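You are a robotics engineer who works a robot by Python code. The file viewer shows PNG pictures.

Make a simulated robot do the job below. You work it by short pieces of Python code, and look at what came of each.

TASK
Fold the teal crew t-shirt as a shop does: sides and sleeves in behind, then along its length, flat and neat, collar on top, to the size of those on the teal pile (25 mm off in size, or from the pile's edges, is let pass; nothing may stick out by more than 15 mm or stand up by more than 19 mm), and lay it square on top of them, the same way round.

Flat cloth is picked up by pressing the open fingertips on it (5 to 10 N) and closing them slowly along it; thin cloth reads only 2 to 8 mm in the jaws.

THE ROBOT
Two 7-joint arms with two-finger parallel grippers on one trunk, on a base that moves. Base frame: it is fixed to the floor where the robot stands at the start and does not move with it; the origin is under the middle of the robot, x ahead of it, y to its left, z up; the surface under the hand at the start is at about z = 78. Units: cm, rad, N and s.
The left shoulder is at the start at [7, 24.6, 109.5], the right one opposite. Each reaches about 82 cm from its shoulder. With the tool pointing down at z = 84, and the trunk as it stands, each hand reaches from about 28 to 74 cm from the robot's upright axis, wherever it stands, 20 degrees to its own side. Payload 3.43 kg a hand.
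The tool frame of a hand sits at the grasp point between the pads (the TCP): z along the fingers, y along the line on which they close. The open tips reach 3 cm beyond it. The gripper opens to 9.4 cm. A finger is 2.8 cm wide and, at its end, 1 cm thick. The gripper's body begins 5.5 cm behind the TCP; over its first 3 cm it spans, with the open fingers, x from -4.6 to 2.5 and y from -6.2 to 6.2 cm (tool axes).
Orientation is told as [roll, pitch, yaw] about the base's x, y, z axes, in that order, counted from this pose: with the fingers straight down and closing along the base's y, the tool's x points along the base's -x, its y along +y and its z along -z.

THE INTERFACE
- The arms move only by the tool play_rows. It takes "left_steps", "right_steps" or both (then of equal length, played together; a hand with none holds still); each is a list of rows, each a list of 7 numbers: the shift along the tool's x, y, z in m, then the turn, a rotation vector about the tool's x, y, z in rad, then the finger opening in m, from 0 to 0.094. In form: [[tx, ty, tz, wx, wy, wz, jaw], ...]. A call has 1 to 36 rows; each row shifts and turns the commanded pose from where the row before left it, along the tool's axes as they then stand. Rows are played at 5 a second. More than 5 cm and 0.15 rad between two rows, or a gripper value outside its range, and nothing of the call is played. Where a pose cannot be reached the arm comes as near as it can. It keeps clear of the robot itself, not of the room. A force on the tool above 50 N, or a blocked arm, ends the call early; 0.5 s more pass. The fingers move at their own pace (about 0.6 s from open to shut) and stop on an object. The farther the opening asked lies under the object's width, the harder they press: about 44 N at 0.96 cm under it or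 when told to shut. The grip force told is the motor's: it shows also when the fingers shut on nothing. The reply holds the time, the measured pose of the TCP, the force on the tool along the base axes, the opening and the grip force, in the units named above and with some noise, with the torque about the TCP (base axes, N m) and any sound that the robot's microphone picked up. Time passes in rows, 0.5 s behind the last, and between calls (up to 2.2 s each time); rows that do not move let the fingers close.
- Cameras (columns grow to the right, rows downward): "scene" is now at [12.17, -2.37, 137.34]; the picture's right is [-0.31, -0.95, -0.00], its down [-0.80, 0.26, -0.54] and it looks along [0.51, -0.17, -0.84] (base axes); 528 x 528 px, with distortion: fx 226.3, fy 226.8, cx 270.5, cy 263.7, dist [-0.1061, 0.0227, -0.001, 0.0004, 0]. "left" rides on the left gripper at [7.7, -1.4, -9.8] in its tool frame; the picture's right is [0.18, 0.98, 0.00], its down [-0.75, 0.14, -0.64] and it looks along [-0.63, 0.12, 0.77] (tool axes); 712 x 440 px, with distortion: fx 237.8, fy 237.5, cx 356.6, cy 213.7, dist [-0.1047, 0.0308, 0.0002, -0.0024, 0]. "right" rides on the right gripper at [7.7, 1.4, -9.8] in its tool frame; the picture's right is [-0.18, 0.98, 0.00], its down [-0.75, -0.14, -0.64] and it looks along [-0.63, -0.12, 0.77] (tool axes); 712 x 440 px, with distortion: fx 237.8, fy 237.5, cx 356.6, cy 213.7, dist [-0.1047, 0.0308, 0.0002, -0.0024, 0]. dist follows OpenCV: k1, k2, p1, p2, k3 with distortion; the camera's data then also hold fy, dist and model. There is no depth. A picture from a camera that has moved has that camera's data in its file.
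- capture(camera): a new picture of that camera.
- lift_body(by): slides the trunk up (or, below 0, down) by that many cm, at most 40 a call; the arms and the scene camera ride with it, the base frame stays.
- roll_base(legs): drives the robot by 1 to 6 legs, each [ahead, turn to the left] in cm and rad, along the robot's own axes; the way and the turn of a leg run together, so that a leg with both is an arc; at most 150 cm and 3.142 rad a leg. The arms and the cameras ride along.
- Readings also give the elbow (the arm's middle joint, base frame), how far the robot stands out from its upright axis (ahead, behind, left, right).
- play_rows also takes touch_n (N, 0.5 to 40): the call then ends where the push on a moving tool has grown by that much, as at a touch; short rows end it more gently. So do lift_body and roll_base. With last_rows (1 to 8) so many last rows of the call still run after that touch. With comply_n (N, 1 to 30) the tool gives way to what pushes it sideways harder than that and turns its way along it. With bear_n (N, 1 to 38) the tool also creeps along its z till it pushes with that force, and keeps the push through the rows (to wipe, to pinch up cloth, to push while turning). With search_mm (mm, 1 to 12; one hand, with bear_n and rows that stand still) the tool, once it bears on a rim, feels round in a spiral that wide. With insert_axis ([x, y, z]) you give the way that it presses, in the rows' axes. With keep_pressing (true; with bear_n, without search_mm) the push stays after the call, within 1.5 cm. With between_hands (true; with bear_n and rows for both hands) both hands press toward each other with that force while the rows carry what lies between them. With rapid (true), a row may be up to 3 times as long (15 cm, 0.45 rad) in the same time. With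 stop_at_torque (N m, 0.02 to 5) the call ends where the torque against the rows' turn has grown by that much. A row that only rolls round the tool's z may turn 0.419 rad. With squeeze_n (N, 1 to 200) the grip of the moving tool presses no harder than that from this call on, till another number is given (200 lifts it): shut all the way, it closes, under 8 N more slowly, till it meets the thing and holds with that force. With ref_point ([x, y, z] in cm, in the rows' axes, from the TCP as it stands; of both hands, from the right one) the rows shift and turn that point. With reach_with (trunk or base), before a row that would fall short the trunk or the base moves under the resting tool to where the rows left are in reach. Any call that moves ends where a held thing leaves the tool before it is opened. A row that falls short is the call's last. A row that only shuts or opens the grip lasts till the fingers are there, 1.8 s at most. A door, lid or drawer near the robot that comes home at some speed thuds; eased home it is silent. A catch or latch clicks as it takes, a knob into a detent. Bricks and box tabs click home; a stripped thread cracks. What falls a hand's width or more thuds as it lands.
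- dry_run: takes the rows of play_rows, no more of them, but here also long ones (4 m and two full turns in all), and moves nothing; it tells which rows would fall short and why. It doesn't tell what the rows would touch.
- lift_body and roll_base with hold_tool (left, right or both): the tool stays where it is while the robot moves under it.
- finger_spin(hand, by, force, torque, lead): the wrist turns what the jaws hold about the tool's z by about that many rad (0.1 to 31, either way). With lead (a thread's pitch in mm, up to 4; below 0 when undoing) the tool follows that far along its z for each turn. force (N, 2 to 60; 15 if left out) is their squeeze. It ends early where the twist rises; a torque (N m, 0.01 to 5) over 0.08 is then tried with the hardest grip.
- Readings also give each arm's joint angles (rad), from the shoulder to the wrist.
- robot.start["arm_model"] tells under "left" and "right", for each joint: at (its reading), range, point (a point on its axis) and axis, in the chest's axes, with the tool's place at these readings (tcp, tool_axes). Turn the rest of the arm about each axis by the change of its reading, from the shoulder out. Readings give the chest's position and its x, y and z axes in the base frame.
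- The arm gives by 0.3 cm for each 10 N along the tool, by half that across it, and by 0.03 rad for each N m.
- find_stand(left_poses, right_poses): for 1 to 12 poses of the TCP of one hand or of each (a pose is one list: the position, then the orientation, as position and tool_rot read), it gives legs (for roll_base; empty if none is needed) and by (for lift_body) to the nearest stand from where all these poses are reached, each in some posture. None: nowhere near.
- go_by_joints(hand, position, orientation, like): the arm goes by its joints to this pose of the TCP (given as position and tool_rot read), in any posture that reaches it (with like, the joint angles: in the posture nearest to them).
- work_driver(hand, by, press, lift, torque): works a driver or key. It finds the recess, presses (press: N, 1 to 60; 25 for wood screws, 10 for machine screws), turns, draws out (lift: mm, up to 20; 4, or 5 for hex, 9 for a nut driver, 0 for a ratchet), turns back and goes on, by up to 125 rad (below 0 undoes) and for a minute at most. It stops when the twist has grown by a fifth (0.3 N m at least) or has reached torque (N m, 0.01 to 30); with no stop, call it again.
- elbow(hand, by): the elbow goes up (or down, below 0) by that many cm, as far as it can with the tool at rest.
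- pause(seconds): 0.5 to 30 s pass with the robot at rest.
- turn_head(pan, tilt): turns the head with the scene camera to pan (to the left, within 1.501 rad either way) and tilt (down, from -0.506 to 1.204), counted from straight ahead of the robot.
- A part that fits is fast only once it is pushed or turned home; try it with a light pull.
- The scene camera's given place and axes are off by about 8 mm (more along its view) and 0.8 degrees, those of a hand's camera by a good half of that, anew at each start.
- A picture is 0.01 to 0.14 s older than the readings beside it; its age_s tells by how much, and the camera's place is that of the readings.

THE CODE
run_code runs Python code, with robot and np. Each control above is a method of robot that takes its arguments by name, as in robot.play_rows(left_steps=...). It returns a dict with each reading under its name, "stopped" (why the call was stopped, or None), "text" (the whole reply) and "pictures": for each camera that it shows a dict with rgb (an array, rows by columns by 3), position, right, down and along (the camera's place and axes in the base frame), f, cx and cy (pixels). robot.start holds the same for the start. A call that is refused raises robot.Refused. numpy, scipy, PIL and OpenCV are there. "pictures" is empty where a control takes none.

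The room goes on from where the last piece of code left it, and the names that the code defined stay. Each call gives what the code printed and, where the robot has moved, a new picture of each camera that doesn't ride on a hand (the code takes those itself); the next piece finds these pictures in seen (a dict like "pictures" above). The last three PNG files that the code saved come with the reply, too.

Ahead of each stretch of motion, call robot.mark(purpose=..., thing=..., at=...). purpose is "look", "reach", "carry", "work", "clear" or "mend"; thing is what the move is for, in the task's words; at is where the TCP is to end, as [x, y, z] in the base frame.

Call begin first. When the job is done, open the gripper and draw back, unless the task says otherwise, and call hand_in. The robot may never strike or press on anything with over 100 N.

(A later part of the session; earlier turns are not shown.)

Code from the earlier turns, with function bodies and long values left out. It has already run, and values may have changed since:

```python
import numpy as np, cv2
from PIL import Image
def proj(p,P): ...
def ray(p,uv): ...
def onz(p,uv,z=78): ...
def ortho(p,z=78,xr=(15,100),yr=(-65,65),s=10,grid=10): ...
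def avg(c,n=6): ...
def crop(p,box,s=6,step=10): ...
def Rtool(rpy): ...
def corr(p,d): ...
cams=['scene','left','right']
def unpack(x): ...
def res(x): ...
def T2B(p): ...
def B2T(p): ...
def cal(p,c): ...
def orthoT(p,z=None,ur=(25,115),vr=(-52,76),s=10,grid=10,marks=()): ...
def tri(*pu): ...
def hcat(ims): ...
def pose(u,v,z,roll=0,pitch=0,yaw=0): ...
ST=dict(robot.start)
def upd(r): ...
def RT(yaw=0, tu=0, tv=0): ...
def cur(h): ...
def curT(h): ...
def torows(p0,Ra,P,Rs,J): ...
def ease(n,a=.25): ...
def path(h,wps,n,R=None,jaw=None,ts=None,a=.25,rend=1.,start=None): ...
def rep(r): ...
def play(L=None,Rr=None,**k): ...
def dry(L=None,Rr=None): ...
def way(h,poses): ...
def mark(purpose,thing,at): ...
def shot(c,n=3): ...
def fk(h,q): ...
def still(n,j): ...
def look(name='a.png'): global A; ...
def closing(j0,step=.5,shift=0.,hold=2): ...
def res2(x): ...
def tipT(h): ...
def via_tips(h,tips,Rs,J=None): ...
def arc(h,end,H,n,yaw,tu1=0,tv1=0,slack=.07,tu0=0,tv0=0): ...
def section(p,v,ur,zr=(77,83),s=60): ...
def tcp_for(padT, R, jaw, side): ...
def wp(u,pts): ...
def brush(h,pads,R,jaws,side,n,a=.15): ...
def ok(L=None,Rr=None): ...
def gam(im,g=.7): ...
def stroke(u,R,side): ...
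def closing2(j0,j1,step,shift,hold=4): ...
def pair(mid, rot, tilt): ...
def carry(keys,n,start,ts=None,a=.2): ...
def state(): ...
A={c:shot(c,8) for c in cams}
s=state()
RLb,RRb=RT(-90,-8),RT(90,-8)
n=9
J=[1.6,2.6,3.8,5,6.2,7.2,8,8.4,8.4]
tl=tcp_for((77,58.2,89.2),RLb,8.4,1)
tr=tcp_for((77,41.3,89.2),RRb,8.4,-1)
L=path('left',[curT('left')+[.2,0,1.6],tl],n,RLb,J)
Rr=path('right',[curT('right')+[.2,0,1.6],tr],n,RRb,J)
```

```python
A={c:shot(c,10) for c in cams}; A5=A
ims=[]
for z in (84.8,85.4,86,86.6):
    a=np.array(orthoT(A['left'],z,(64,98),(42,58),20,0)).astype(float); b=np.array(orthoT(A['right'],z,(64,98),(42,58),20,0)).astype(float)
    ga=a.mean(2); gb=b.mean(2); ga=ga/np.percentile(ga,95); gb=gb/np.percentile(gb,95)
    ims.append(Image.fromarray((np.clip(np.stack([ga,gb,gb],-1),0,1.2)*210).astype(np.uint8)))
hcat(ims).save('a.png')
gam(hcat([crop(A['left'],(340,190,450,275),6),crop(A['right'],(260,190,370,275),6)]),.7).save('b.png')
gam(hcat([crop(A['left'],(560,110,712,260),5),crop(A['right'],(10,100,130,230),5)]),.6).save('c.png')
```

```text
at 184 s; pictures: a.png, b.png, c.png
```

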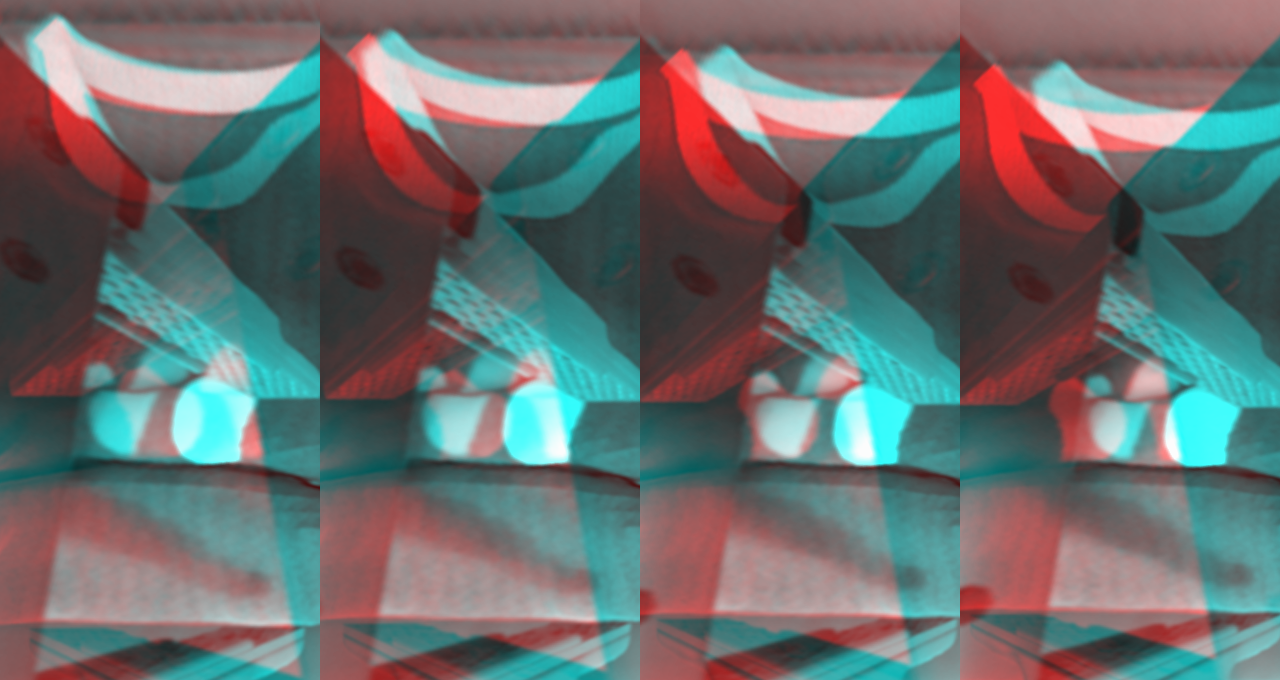

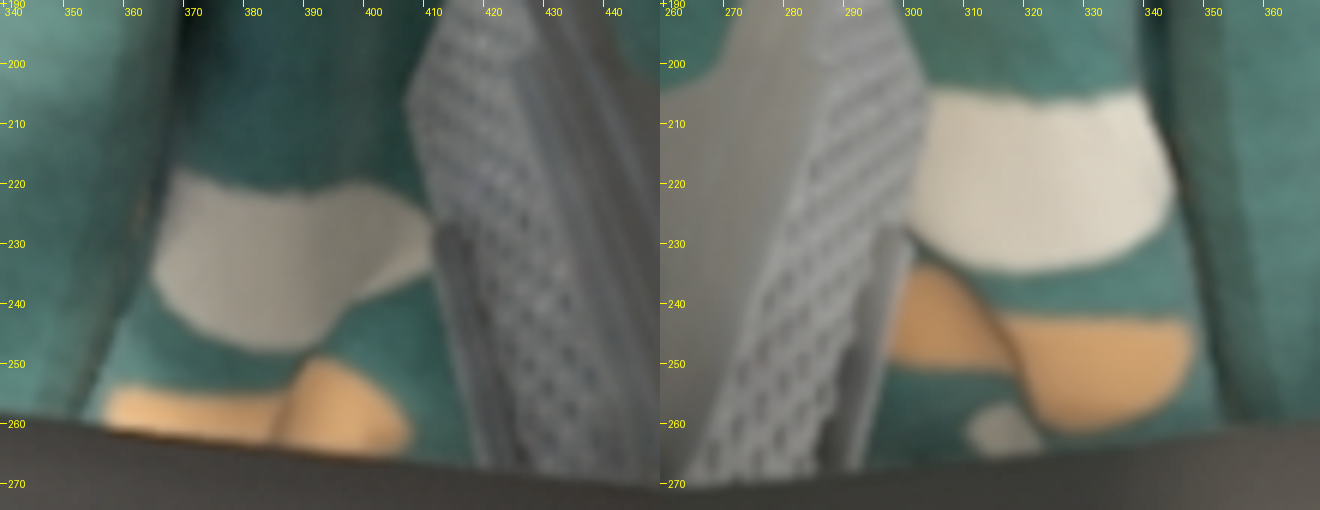

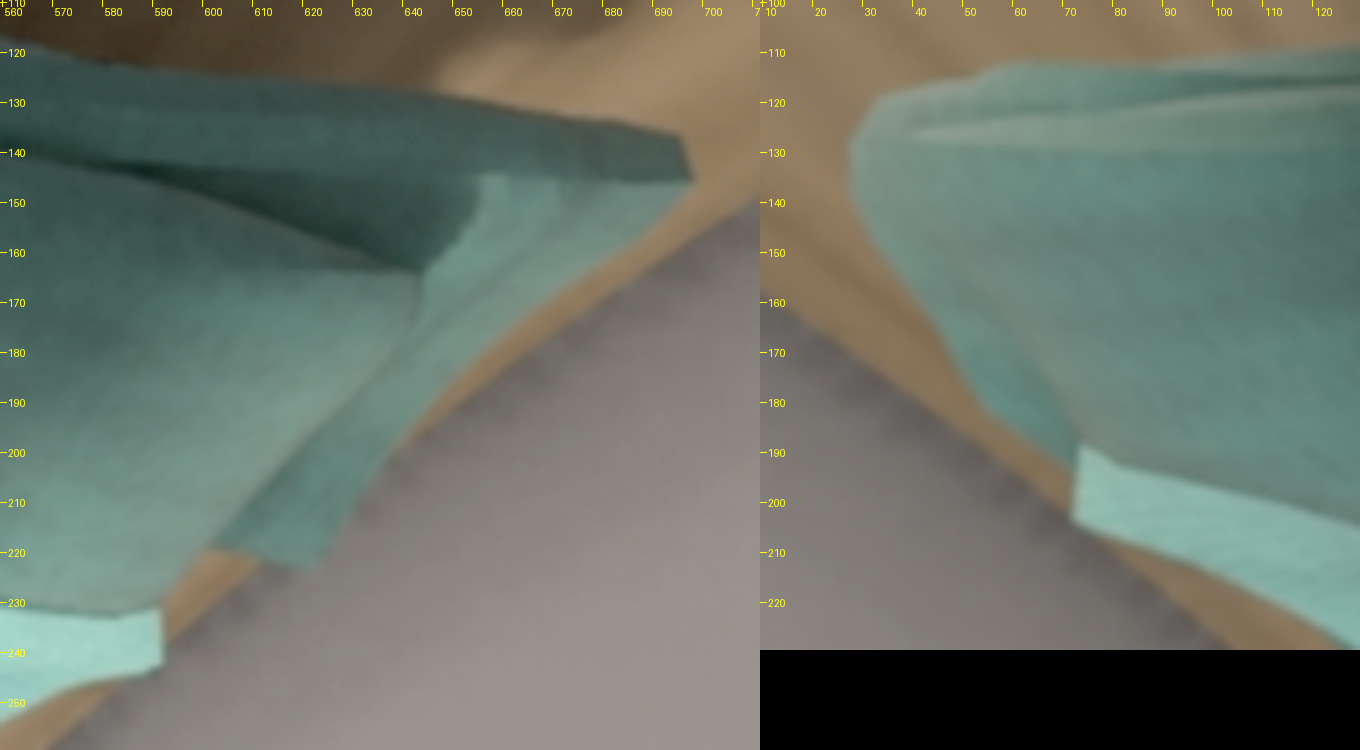

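```python
n=26
RLb,RRb=RT(-90,-9),RT(90,-9)
pts=[(76.2,87.6),(74.8,86.8),(71,87.0),(66,87.0),(61.0,86.6)]
L=brush('left',[(u,58.0,z) for u,z in pts],RLb,9.4,1,n); Rr=brush('right',[(u,41.6,z) for u,z in pts],RRb,9.4,-1,n)
if ok(L,Rr):
    mark('work','fold end of the folded teal t-shirt',tcp_for((61,58,86.6),RLb,9.4,1))
    r=play(L,Rr); print(ST['stands out'])
    look()
    hcat([orthoT(A[c],85.5,(55,102),(30,72),11,5) for c in cams]).save('b.png')
    gam(hcat([crop(A['left'],(300,50,712,280),2,20),crop(A['right'],(0,50,412,280),2,20)]),.6).save('c.png')
```

```text
every row is in reach
t 190.0 stopped: None
  left T [56.8  57.98 90.36] rot [-0.157 -0.007 -1.742] F [ 1.   3.6 -1.1] w 9.4 g 0.0 elb [ 39.  57. 135.] q [ 2.4   0.39  0.16  1.92 -0.48 -0.89 -1.3 ]
  right T [56.84 41.66 90.31] rot [ 0.162 -0.004  1.4  ] F [ 1.3 -3.3  1.1] w 9.36 g 0.1 elb [ 69.   9. 109.] q [ 1.26 -0.02  1.63  1.49 -1.13 -1.88  0.96]
  base T [28.9 14.2] head 25.3 chest z 117.29
[53.0, 27.0, 42.0, 31.0]
at 190 s; pictures: scene, a.png, b.png, c.png
```

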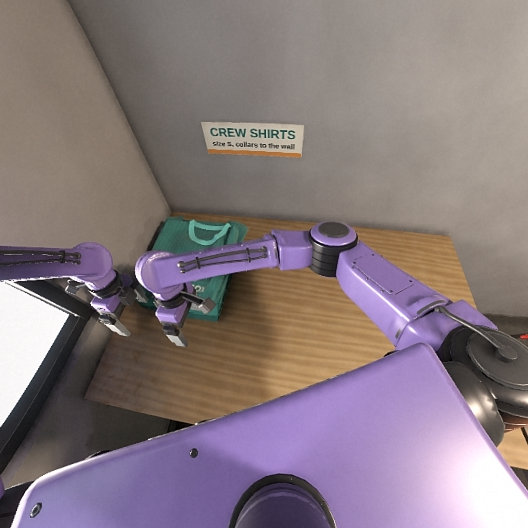

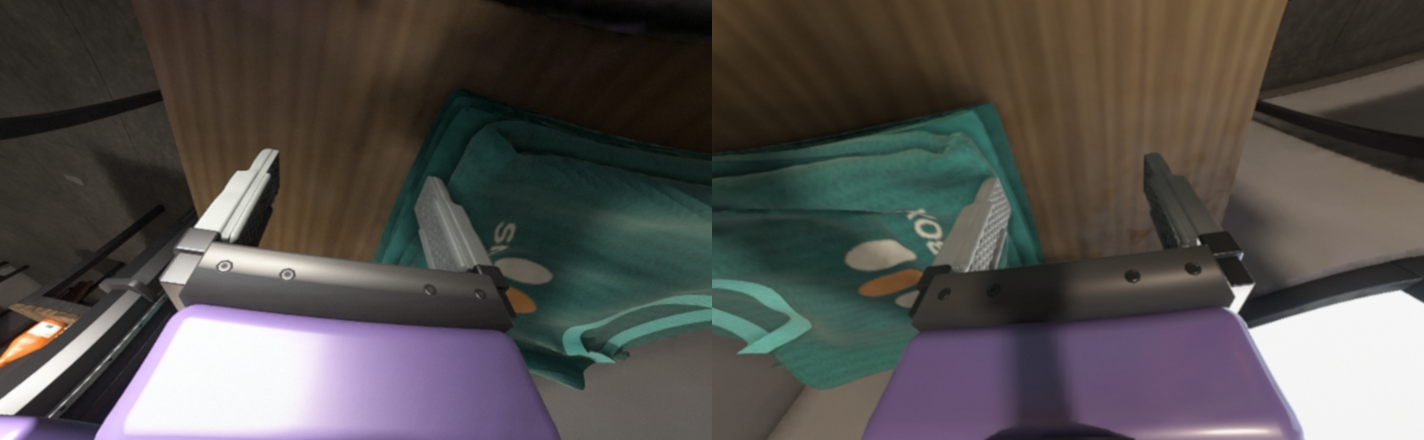

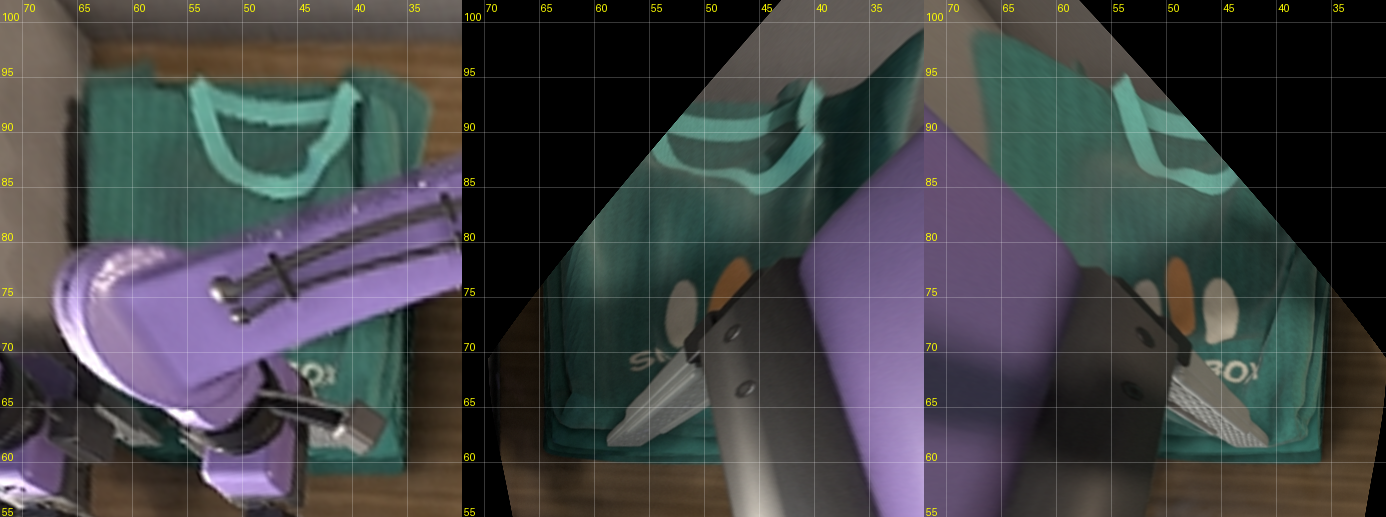

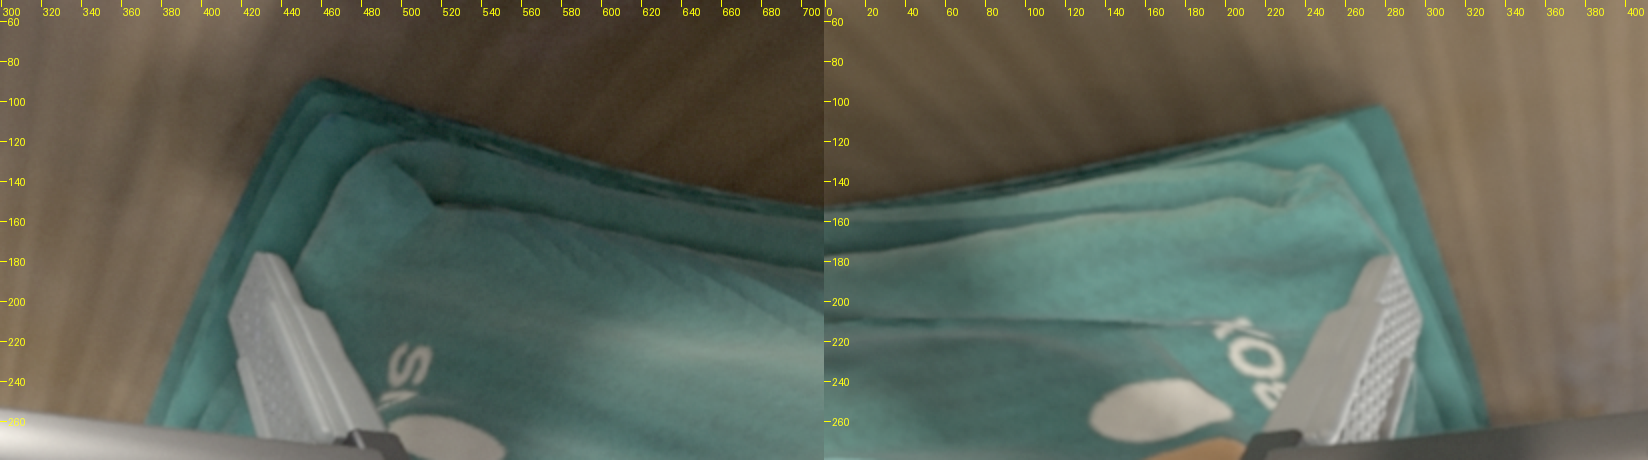

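```python
n=18
L=path('left',[(56.5,57.5,94),(60,53,102),(63,50,106)],n,RT(-10)); Rr=path('right',[(56.5,41,94),(62,31,99),(76,18,99)],n,RT(90,0,22))
if ok(L,Rr):
    mark('clear','folded teal t-shirt',(63,50,106))
    r=play(L,Rr); print(ST['stands out'])
    A={c:shot(c,8) for c in cams}
    gam(hcat([Image.fromarray(A['left']['rgb']),Image.fromarray(A['right']['rgb'])]),.75).save('a.png')
    gam(hcat([orthoT(A[c],85.3,(55,102),(28,72),11,5) for c in cams]),.75).save('b.png')
    gam(crop(A['scene'],(120,195,270,330),7),.8).save('c.png')
```

```text
every row is in reach
t 194.0 stopped: None
  left T [ 63.04  49.92 105.88] rot [ 0.002  0.    -0.351] F [-0.   2.  -1.2] w 9.4 g 0.2 elb [ 36.  43. 144.] q [ 2.82 -0.03  0.17  1.93  0.24 -1.03 -0.15]
  right T [75.85 17.93 99.07] rot [-0.003 -0.382  1.396] F [ 0.6 -3.5  0.5] w 9.36 g 0.0 elb [ 69. -22. 112.] q [ 1.1   1.1   2.05  2.18 -1.19 -1.62  0.38]
  base T [28.9 14.2] head 25.3 chest z 117.39
[52.0, 27.0, 31.0, 56.0]
at 194 s; pictures: scene, a.png, b.png, c.png
```

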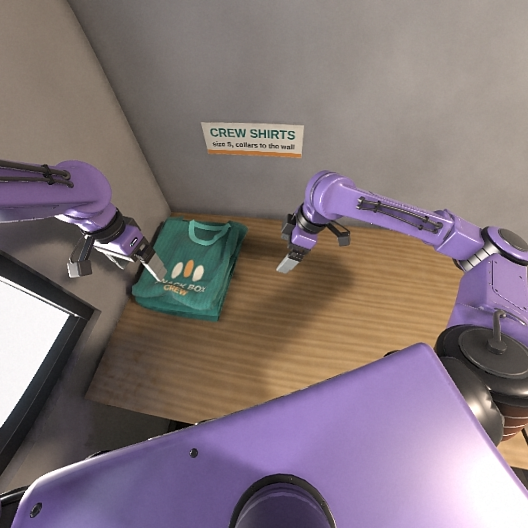

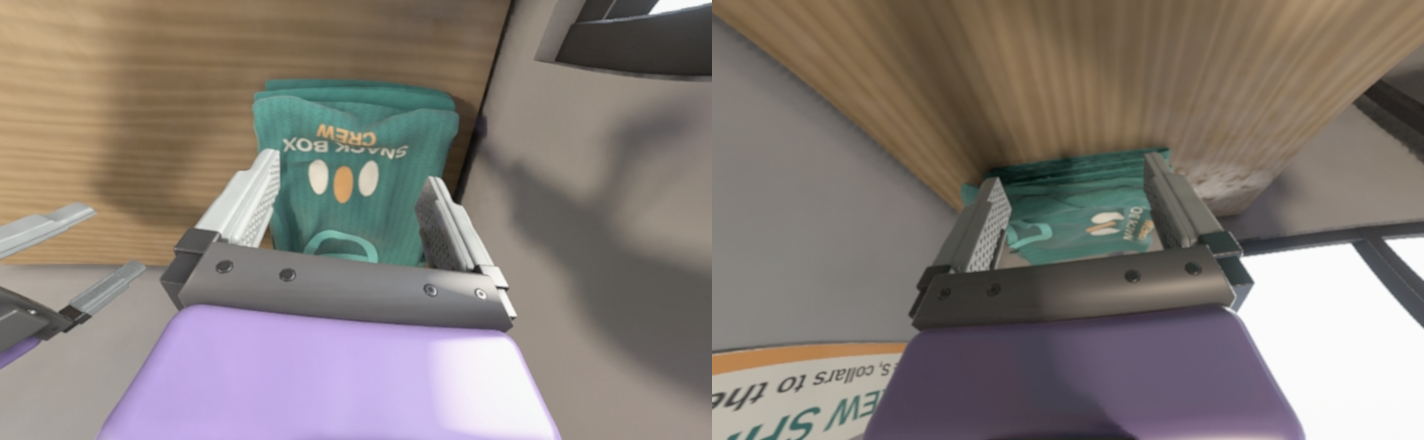

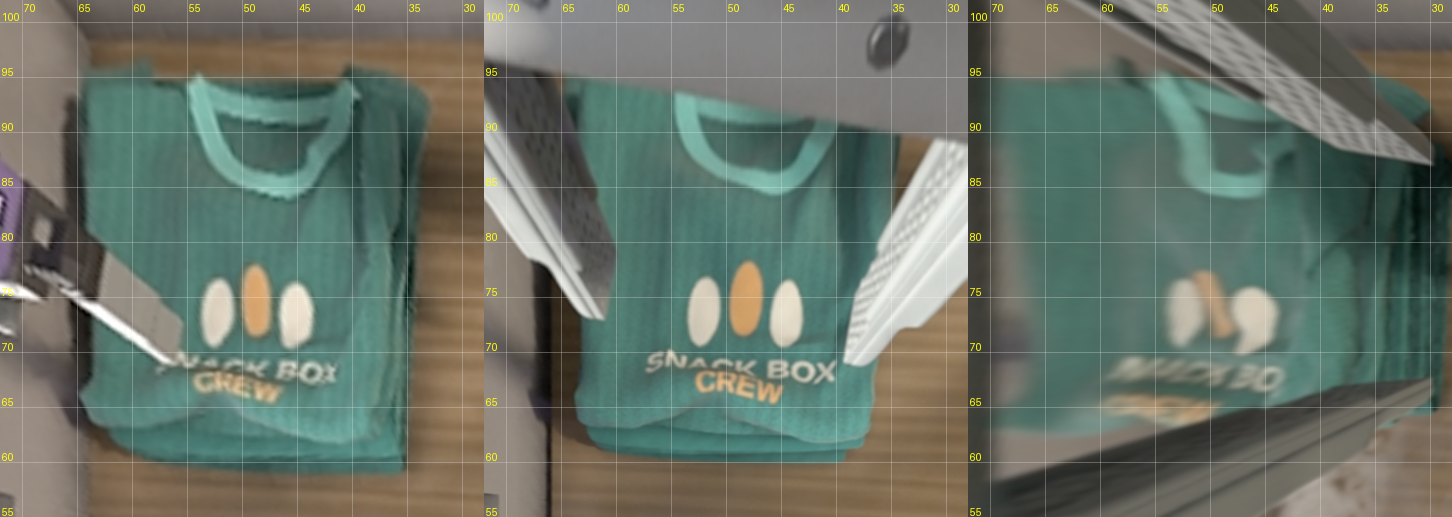

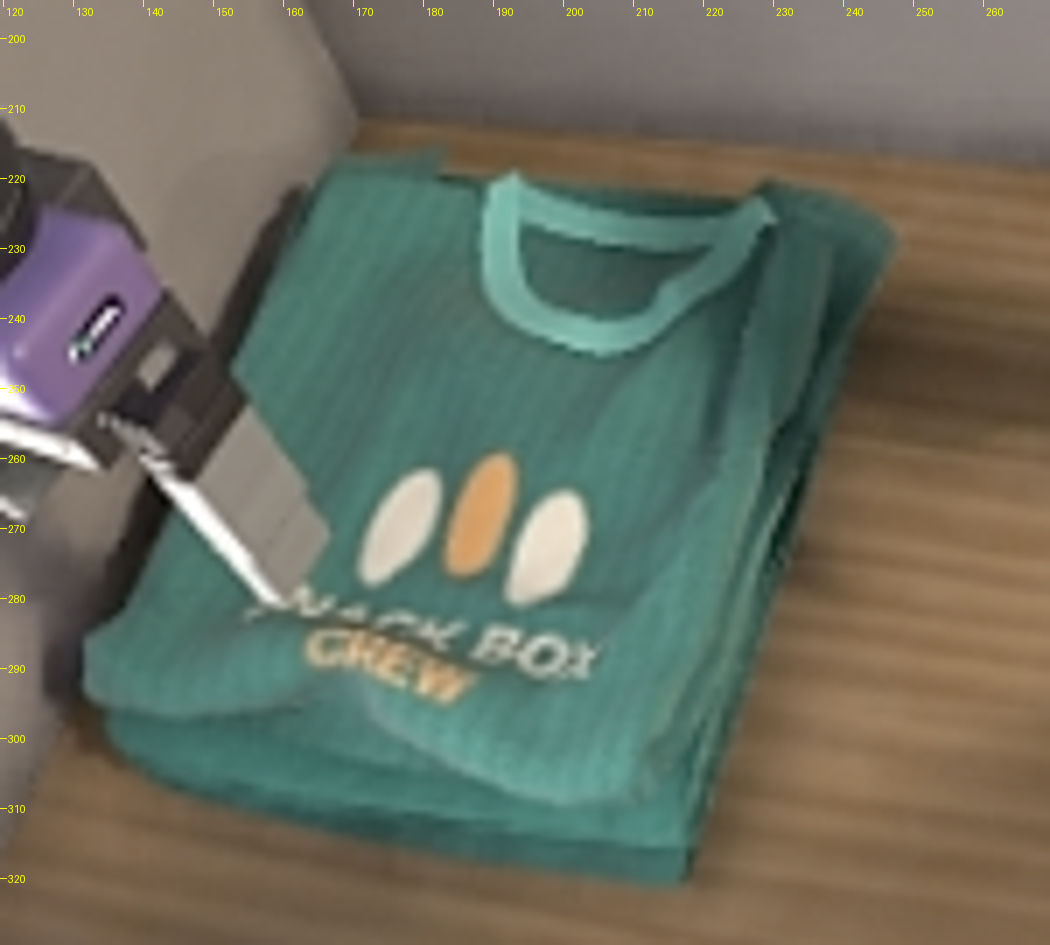

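```python
A6=A
gam(crop(A['left'],(240,70,470,275),5),.8).save('a.png')
gam(crop(A['right'],(240,140,470,275),6),.6).save('b.png')
ims=[]
for z in (84.5,85.5,86.5,87.5):
    a=np.array(orthoT(A['left'],z,(58,98),(36,66),12,0)).astype(float); b=np.array(orthoT(A['scene'],z,(58,98),(36,66),12,0)).astype(float)
    ga=a.mean(2); gb=b.mean(2); ga=ga/np.median(ga); gb=gb/np.median(gb)
    ims.append(Image.fromarray((np.clip(np.stack([ga,gb,gb],-1)*120,0,255)).astype(np.uint8)))
hcat(ims).save('c.png')
```

```text
at 194 s; pictures: a.png, b.png, c.png
```

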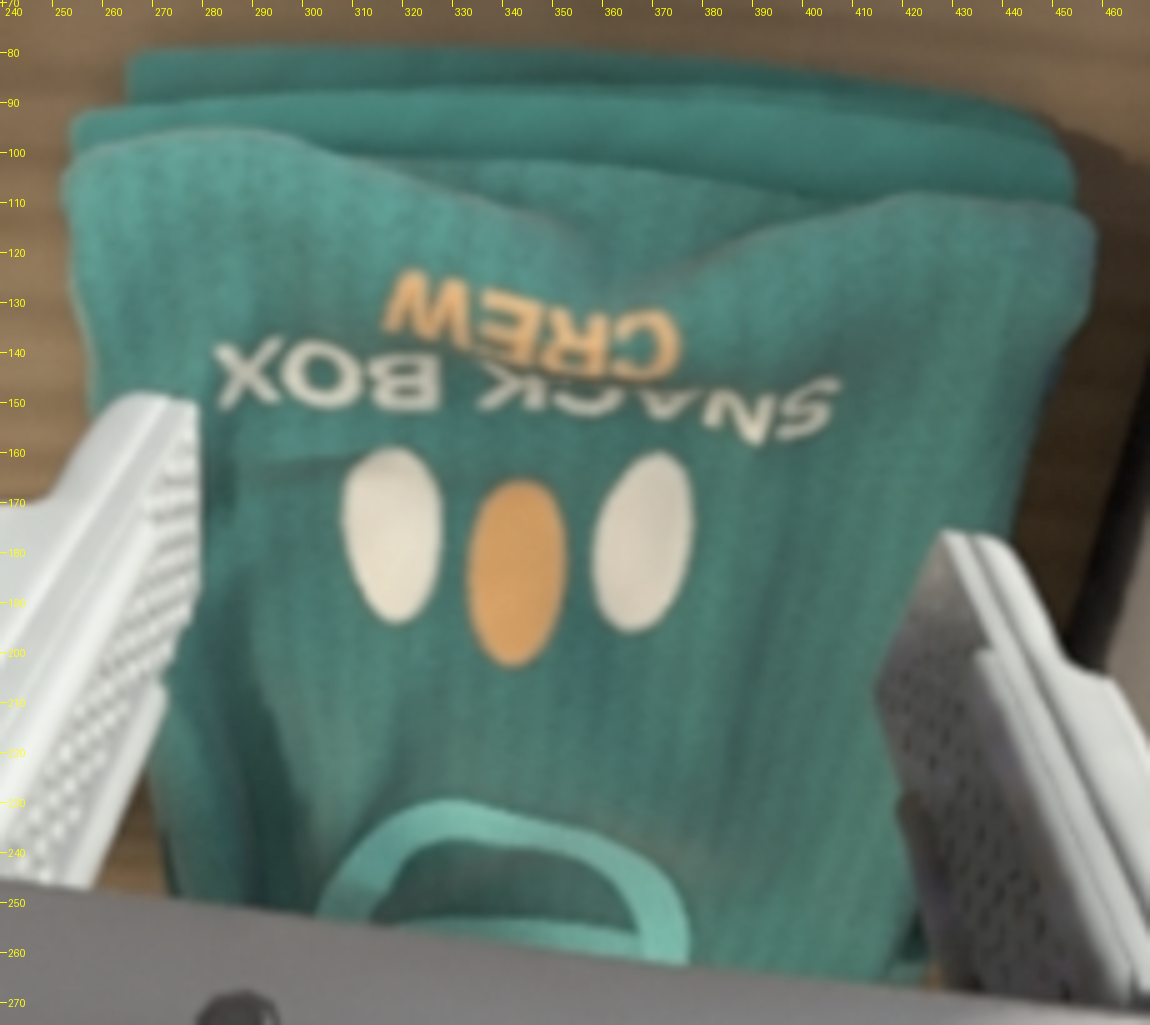

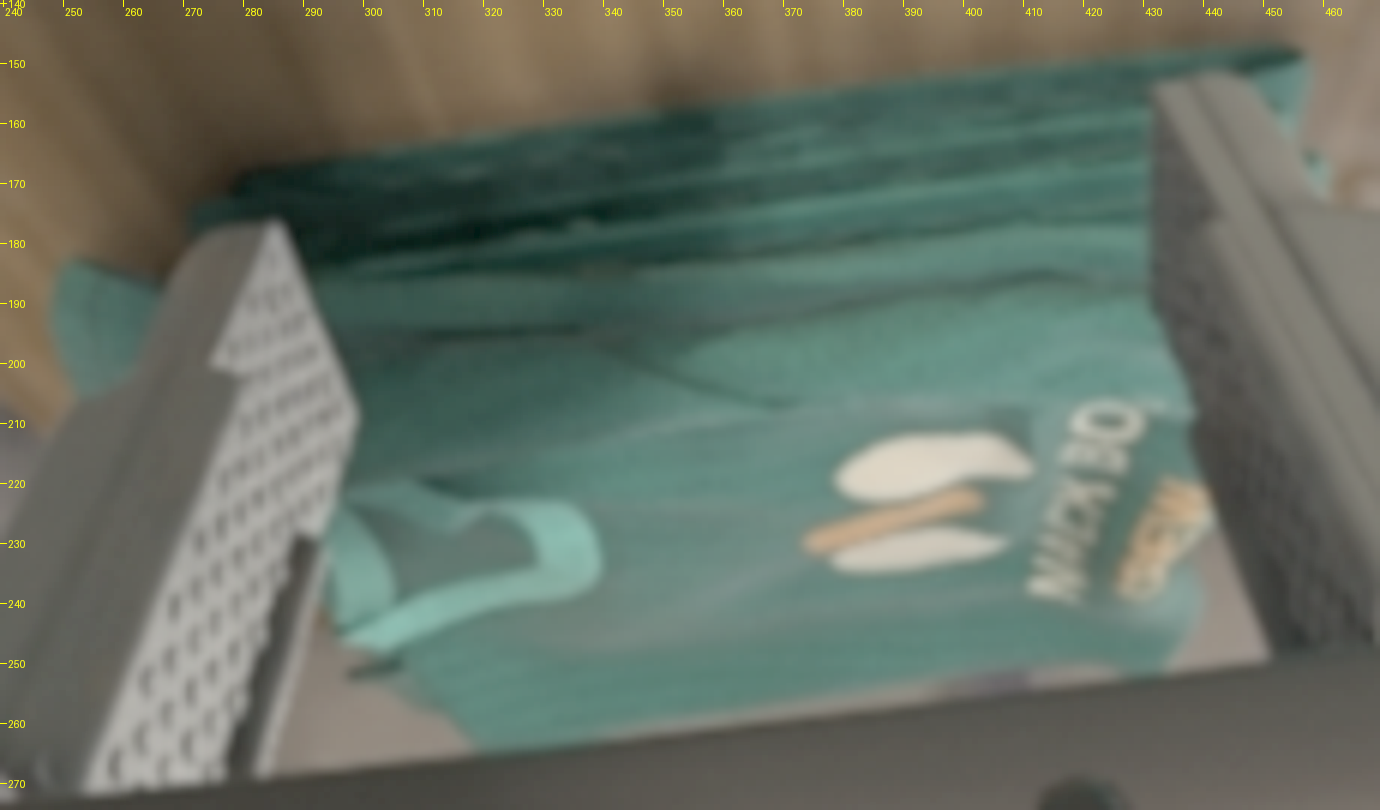

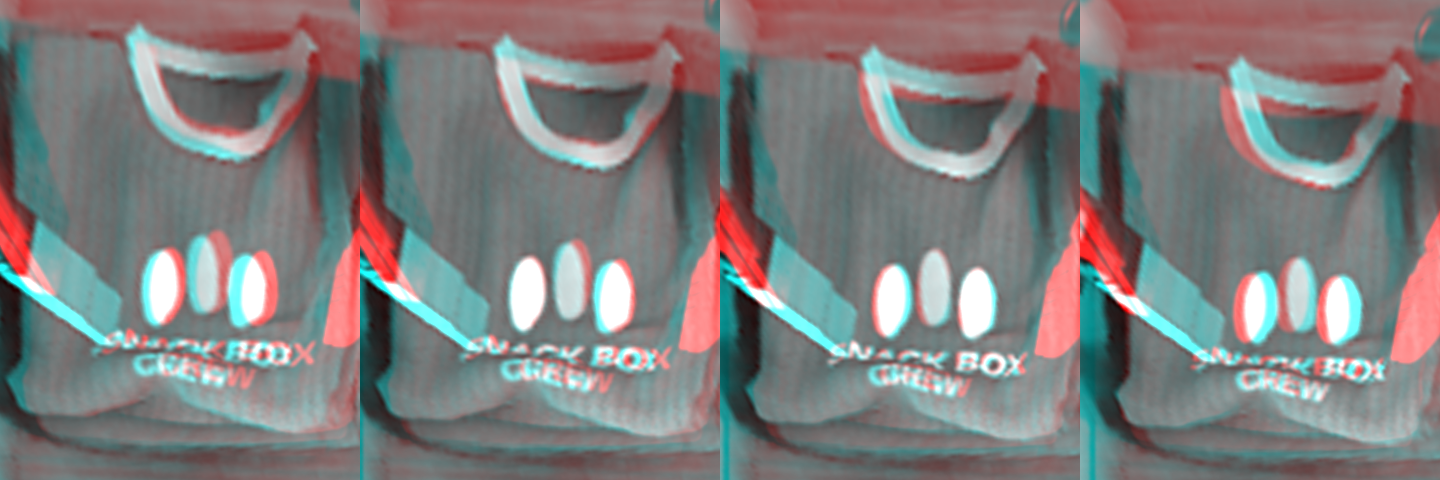

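```python
n=10
Rr=path('right',[(85,23,93),(90,27.5,89.5)],n,RT(90,6,0),list(np.r_[np.linspace(8.6,4.6,6),[4.6]*4]))
if ok(None,Rr):
    mark('mend','jutting corner of the folded teal t-shirt',(90,27.5,89.5))
    r=play(None,Rr)
    A={c:shot(c,10) for c in cams}
    gam(Image.fromarray(A['right']['rgb'][:290]).resize((1424,580),Image.BICUBIC),.6).save('a.png')
    gam(crop(A['right'],(230,120,480,270),6),.55).save('b.png')
```

```text
every row is in reach
t 196.4 stopped: None
  left T [ 63.06  49.95 105.85] rot [ 0.002  0.    -0.353] F [ 0.1  1.1 -1.4] w 9.4 g 0.0 elb [ 36.  43. 144.] q [ 2.82 -0.03  0.17  1.93  0.24 -1.03 -0.15]
  right T [90.04 27.48 89.48] rot [-0.105  0.002  1.398] F [ 1.5 -3.3  0.8] w 4.56 g 0.0 elb [ 73.  -3. 109.] q [ 1.24  0.42  1.83  1.23 -1.4  -1.87  0.23]
  base T [28.9 14.2] head 25.3 chest z 117.3
at 196 s; pictures: scene, a.png, b.png
```

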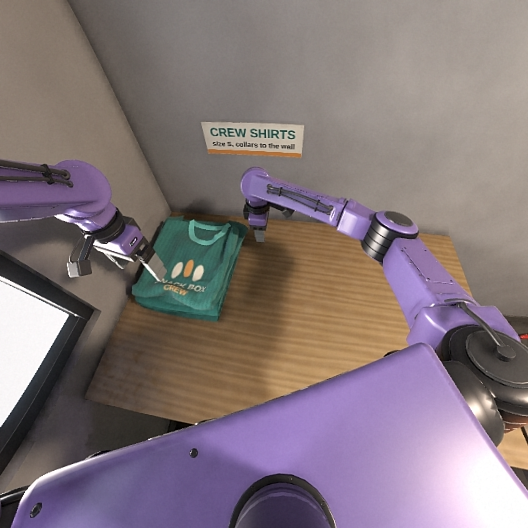

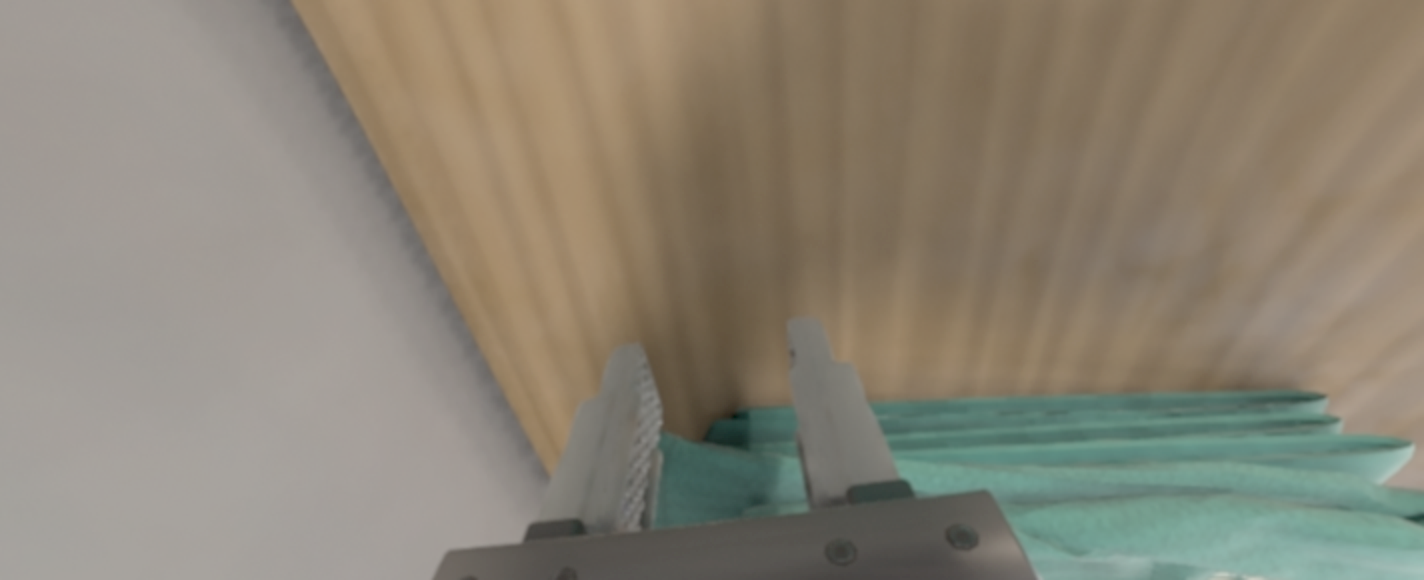

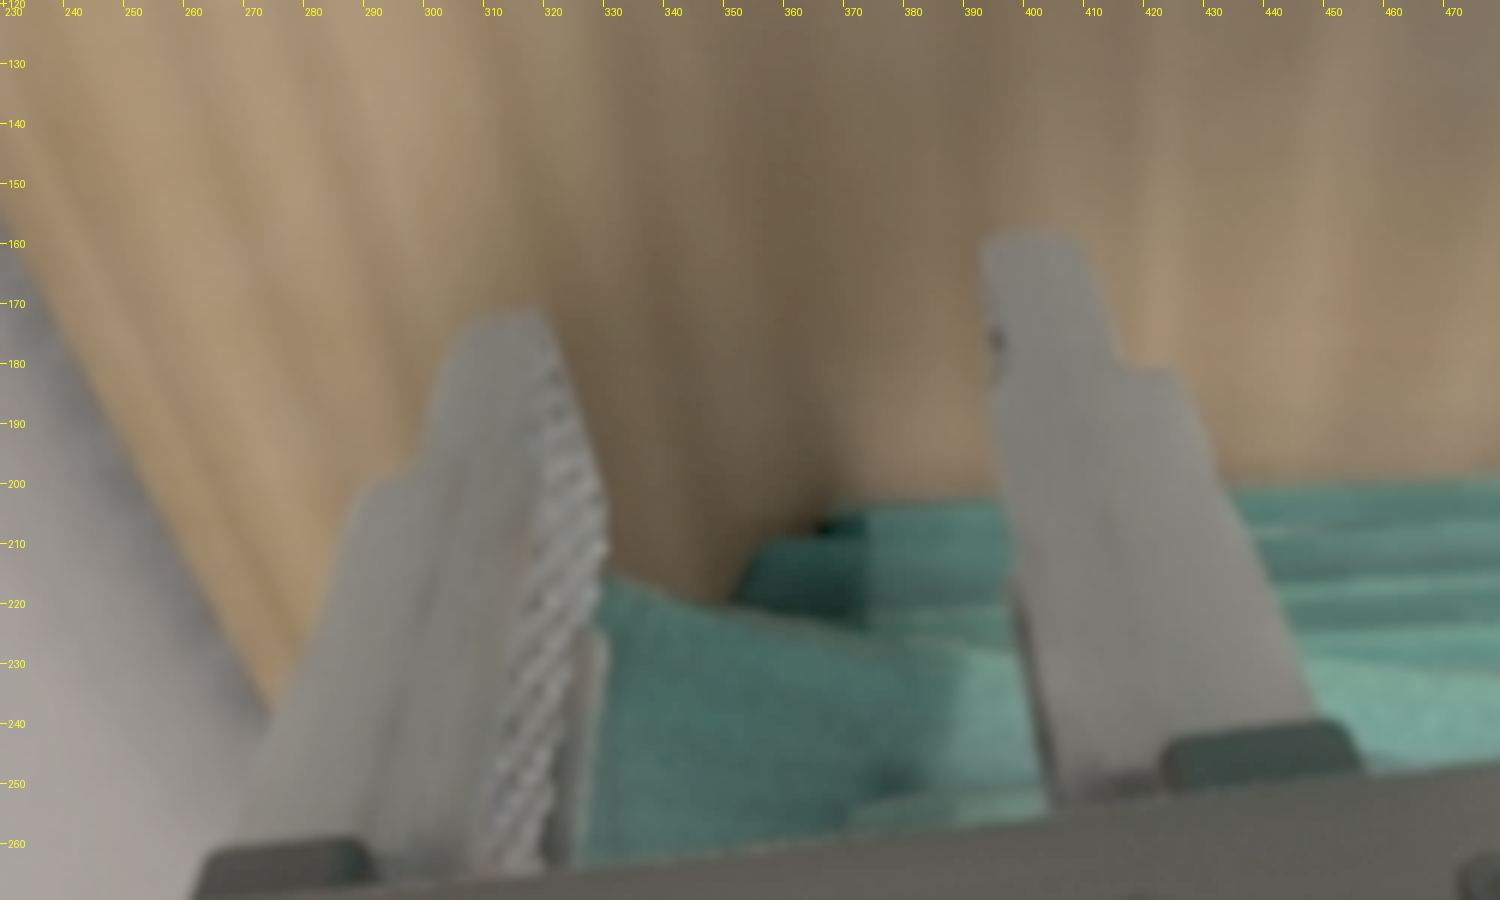

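```python
def curve3(pa,ca,pb,cb):
    cb=np.array(cb,float); t=np.linspace(0,len(cb)-1,200); D=np.stack([np.interp(t,np.arange(len(cb)),cb[:,i]) for i in(0,1)],1)
    for uv in ca:
        best=min((tri((pa,uv),(pb,q)) for q in D),key=lambda x:sum(x[1])); print(uv,best[0],best[1])
curve3(A['right'],[(331,214.5),(348,220.5),(375,225.5),(399,228.5)],A['scene'],[(247.2,226),(247,230),(244,237),(240.5,245),(236.5,253),(233,262)])
print('corner',tri((A['scene'],(247,228.5)),(A6['right'],(251,183))))
print('pile bottom corner',B2T(onz(A['right'],[(368,204),(357,209.5)],79)).round(1))
print('C right edge'); curve3(A['right'],[(371,256),(385,252.5),(400,250.5)],A['scene'],[(238,229),(237.5,238),(235,248),(230,255),(229,265)])
for nm,a,b in[('CREW top',(173,286.5),(354,143)),('W',(186,293),(318,135)),('collar low',(205,244.5),(330,230))]:
    print(nm,tri((A6['scene'],a),(A6['left'],b)))
gam(crop(A['scene'],(195,205,260,275),15),.7).save('a.png')
```

```text
(331, 214.5) [95.17 34.18 81.21] [np.float64(0.0), np.float64(0.0)]
(348, 220.5) [93.08 33.91 82.65] [np.float64(0.0), np.float64(0.0)]
(375, 225.5) [90.39 33.91 83.61] [np.float64(0.0), np.float64(0.0)]
(399, 228.5) [88.21 34.03 84.08] [np.float64(0.1), np.float64(0.0)]
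corner (array([95.57, 34.09, 81.76]), [np.float64(0.4), np.float64(1.0)])
pile bottom corner [[91.5 34.9 79. ]
 [92.9 35.5 79. ]]
C right edge
(371, 256) [90.95 36.05 85.44] [np.float64(0.1), np.float64(0.0)]
(385, 252.5) [89.62 35.87 85.21] [np.float64(0.1), np.float64(0.0)]
(400, 250.5) [88.24 35.63 85.27] [np.float64(0.1), np.float64(0.0)]
CREW top (array([66.7 , 49.91, 87.87]), [np.float64(0.6), np.float64(1.3)])
W (array([65.52, 45.49, 87.7 ]), [np.float64(1.3), np.float64(3.1)])
collar low (array([83.82, 45.69, 85.92]), [np.float64(0.0), np.float64(0.0)])
at 196 s; pictures: a.png
```

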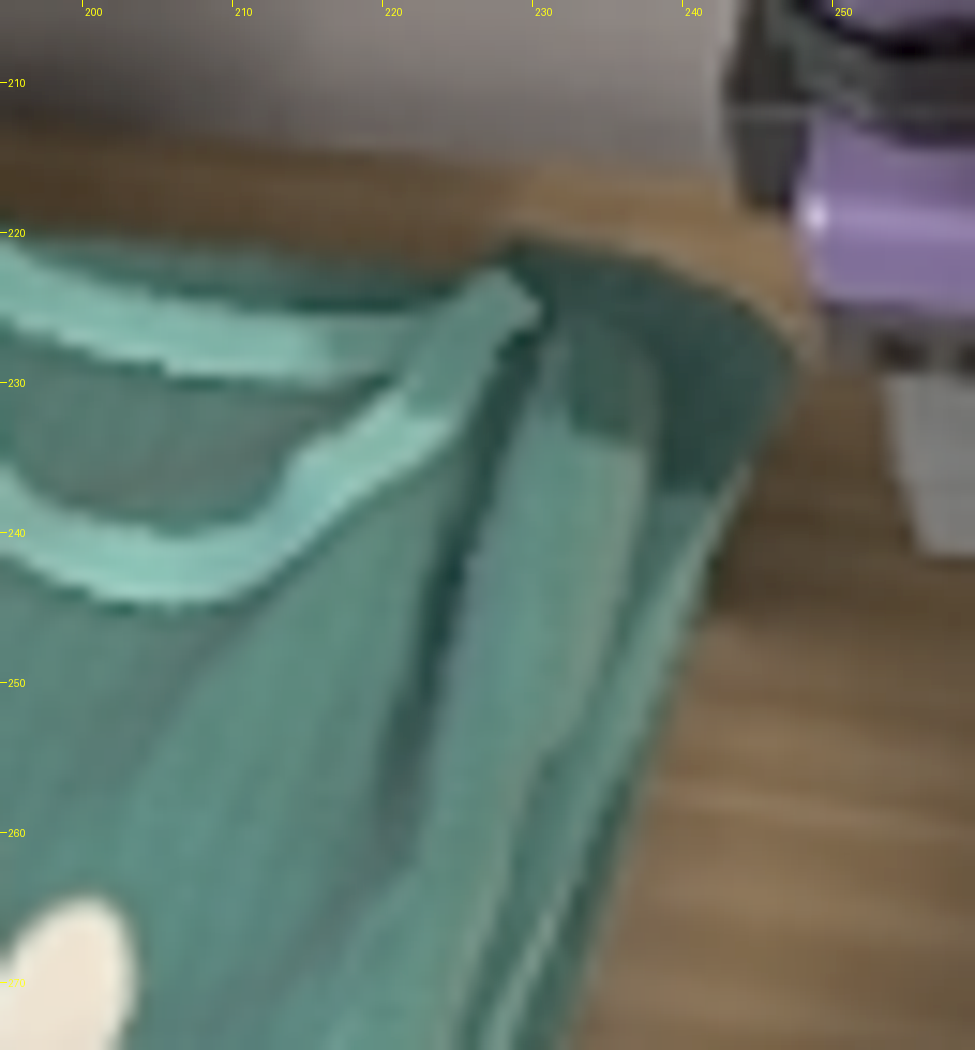

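```python
n=9
Rr=path('right',[(91,32,93),(93,39,94.5)],n,RT(90,24,8),list(np.r_[np.linspace(5.4,9.4,6),[9.4]*3]))
if ok(None,Rr):
    mark('mend','jutting corner of the folded teal t-shirt',(93,39,94.5))
    r=play(None,Rr)
    A={c:shot(c,10) for c in cams}
    gam(Image.fromarray(A['right']['rgb'][:290]).resize((1424,580),Image.BICUBIC),.6).save('a.png')
    gam(crop(A['right'],(250,90,470,270),6),.55).save('b.png')
    gam(orthoT(A['right'],84.6,(78,102),(30,56),36,2),.55).save('c.png')
```

```text
every row is in reach
t 198.6 stopped: None
  left T [ 63.05  49.96 105.91] rot [ 0.002  0.    -0.353] F [ 0.2  1.6 -1.1] w 9.4 g 0.0 elb [ 36.  43. 144.] q [ 2.82 -0.03  0.17  1.93  0.24 -1.03 -0.15]
  right T [93.05 39.   94.56] rot [-0.419 -0.14   1.398] F [ 2.6 -2.6 -0.3] w 9.36 g 0.1 elb [ 72.   6. 112.] q [ 1.35  0.13  1.8   0.96 -1.74 -1.61  0.22]
  base T [28.9 14.2] head 25.3 chest z 117.3
at 199 s; pictures: scene, a.png, b.png, c.png
```

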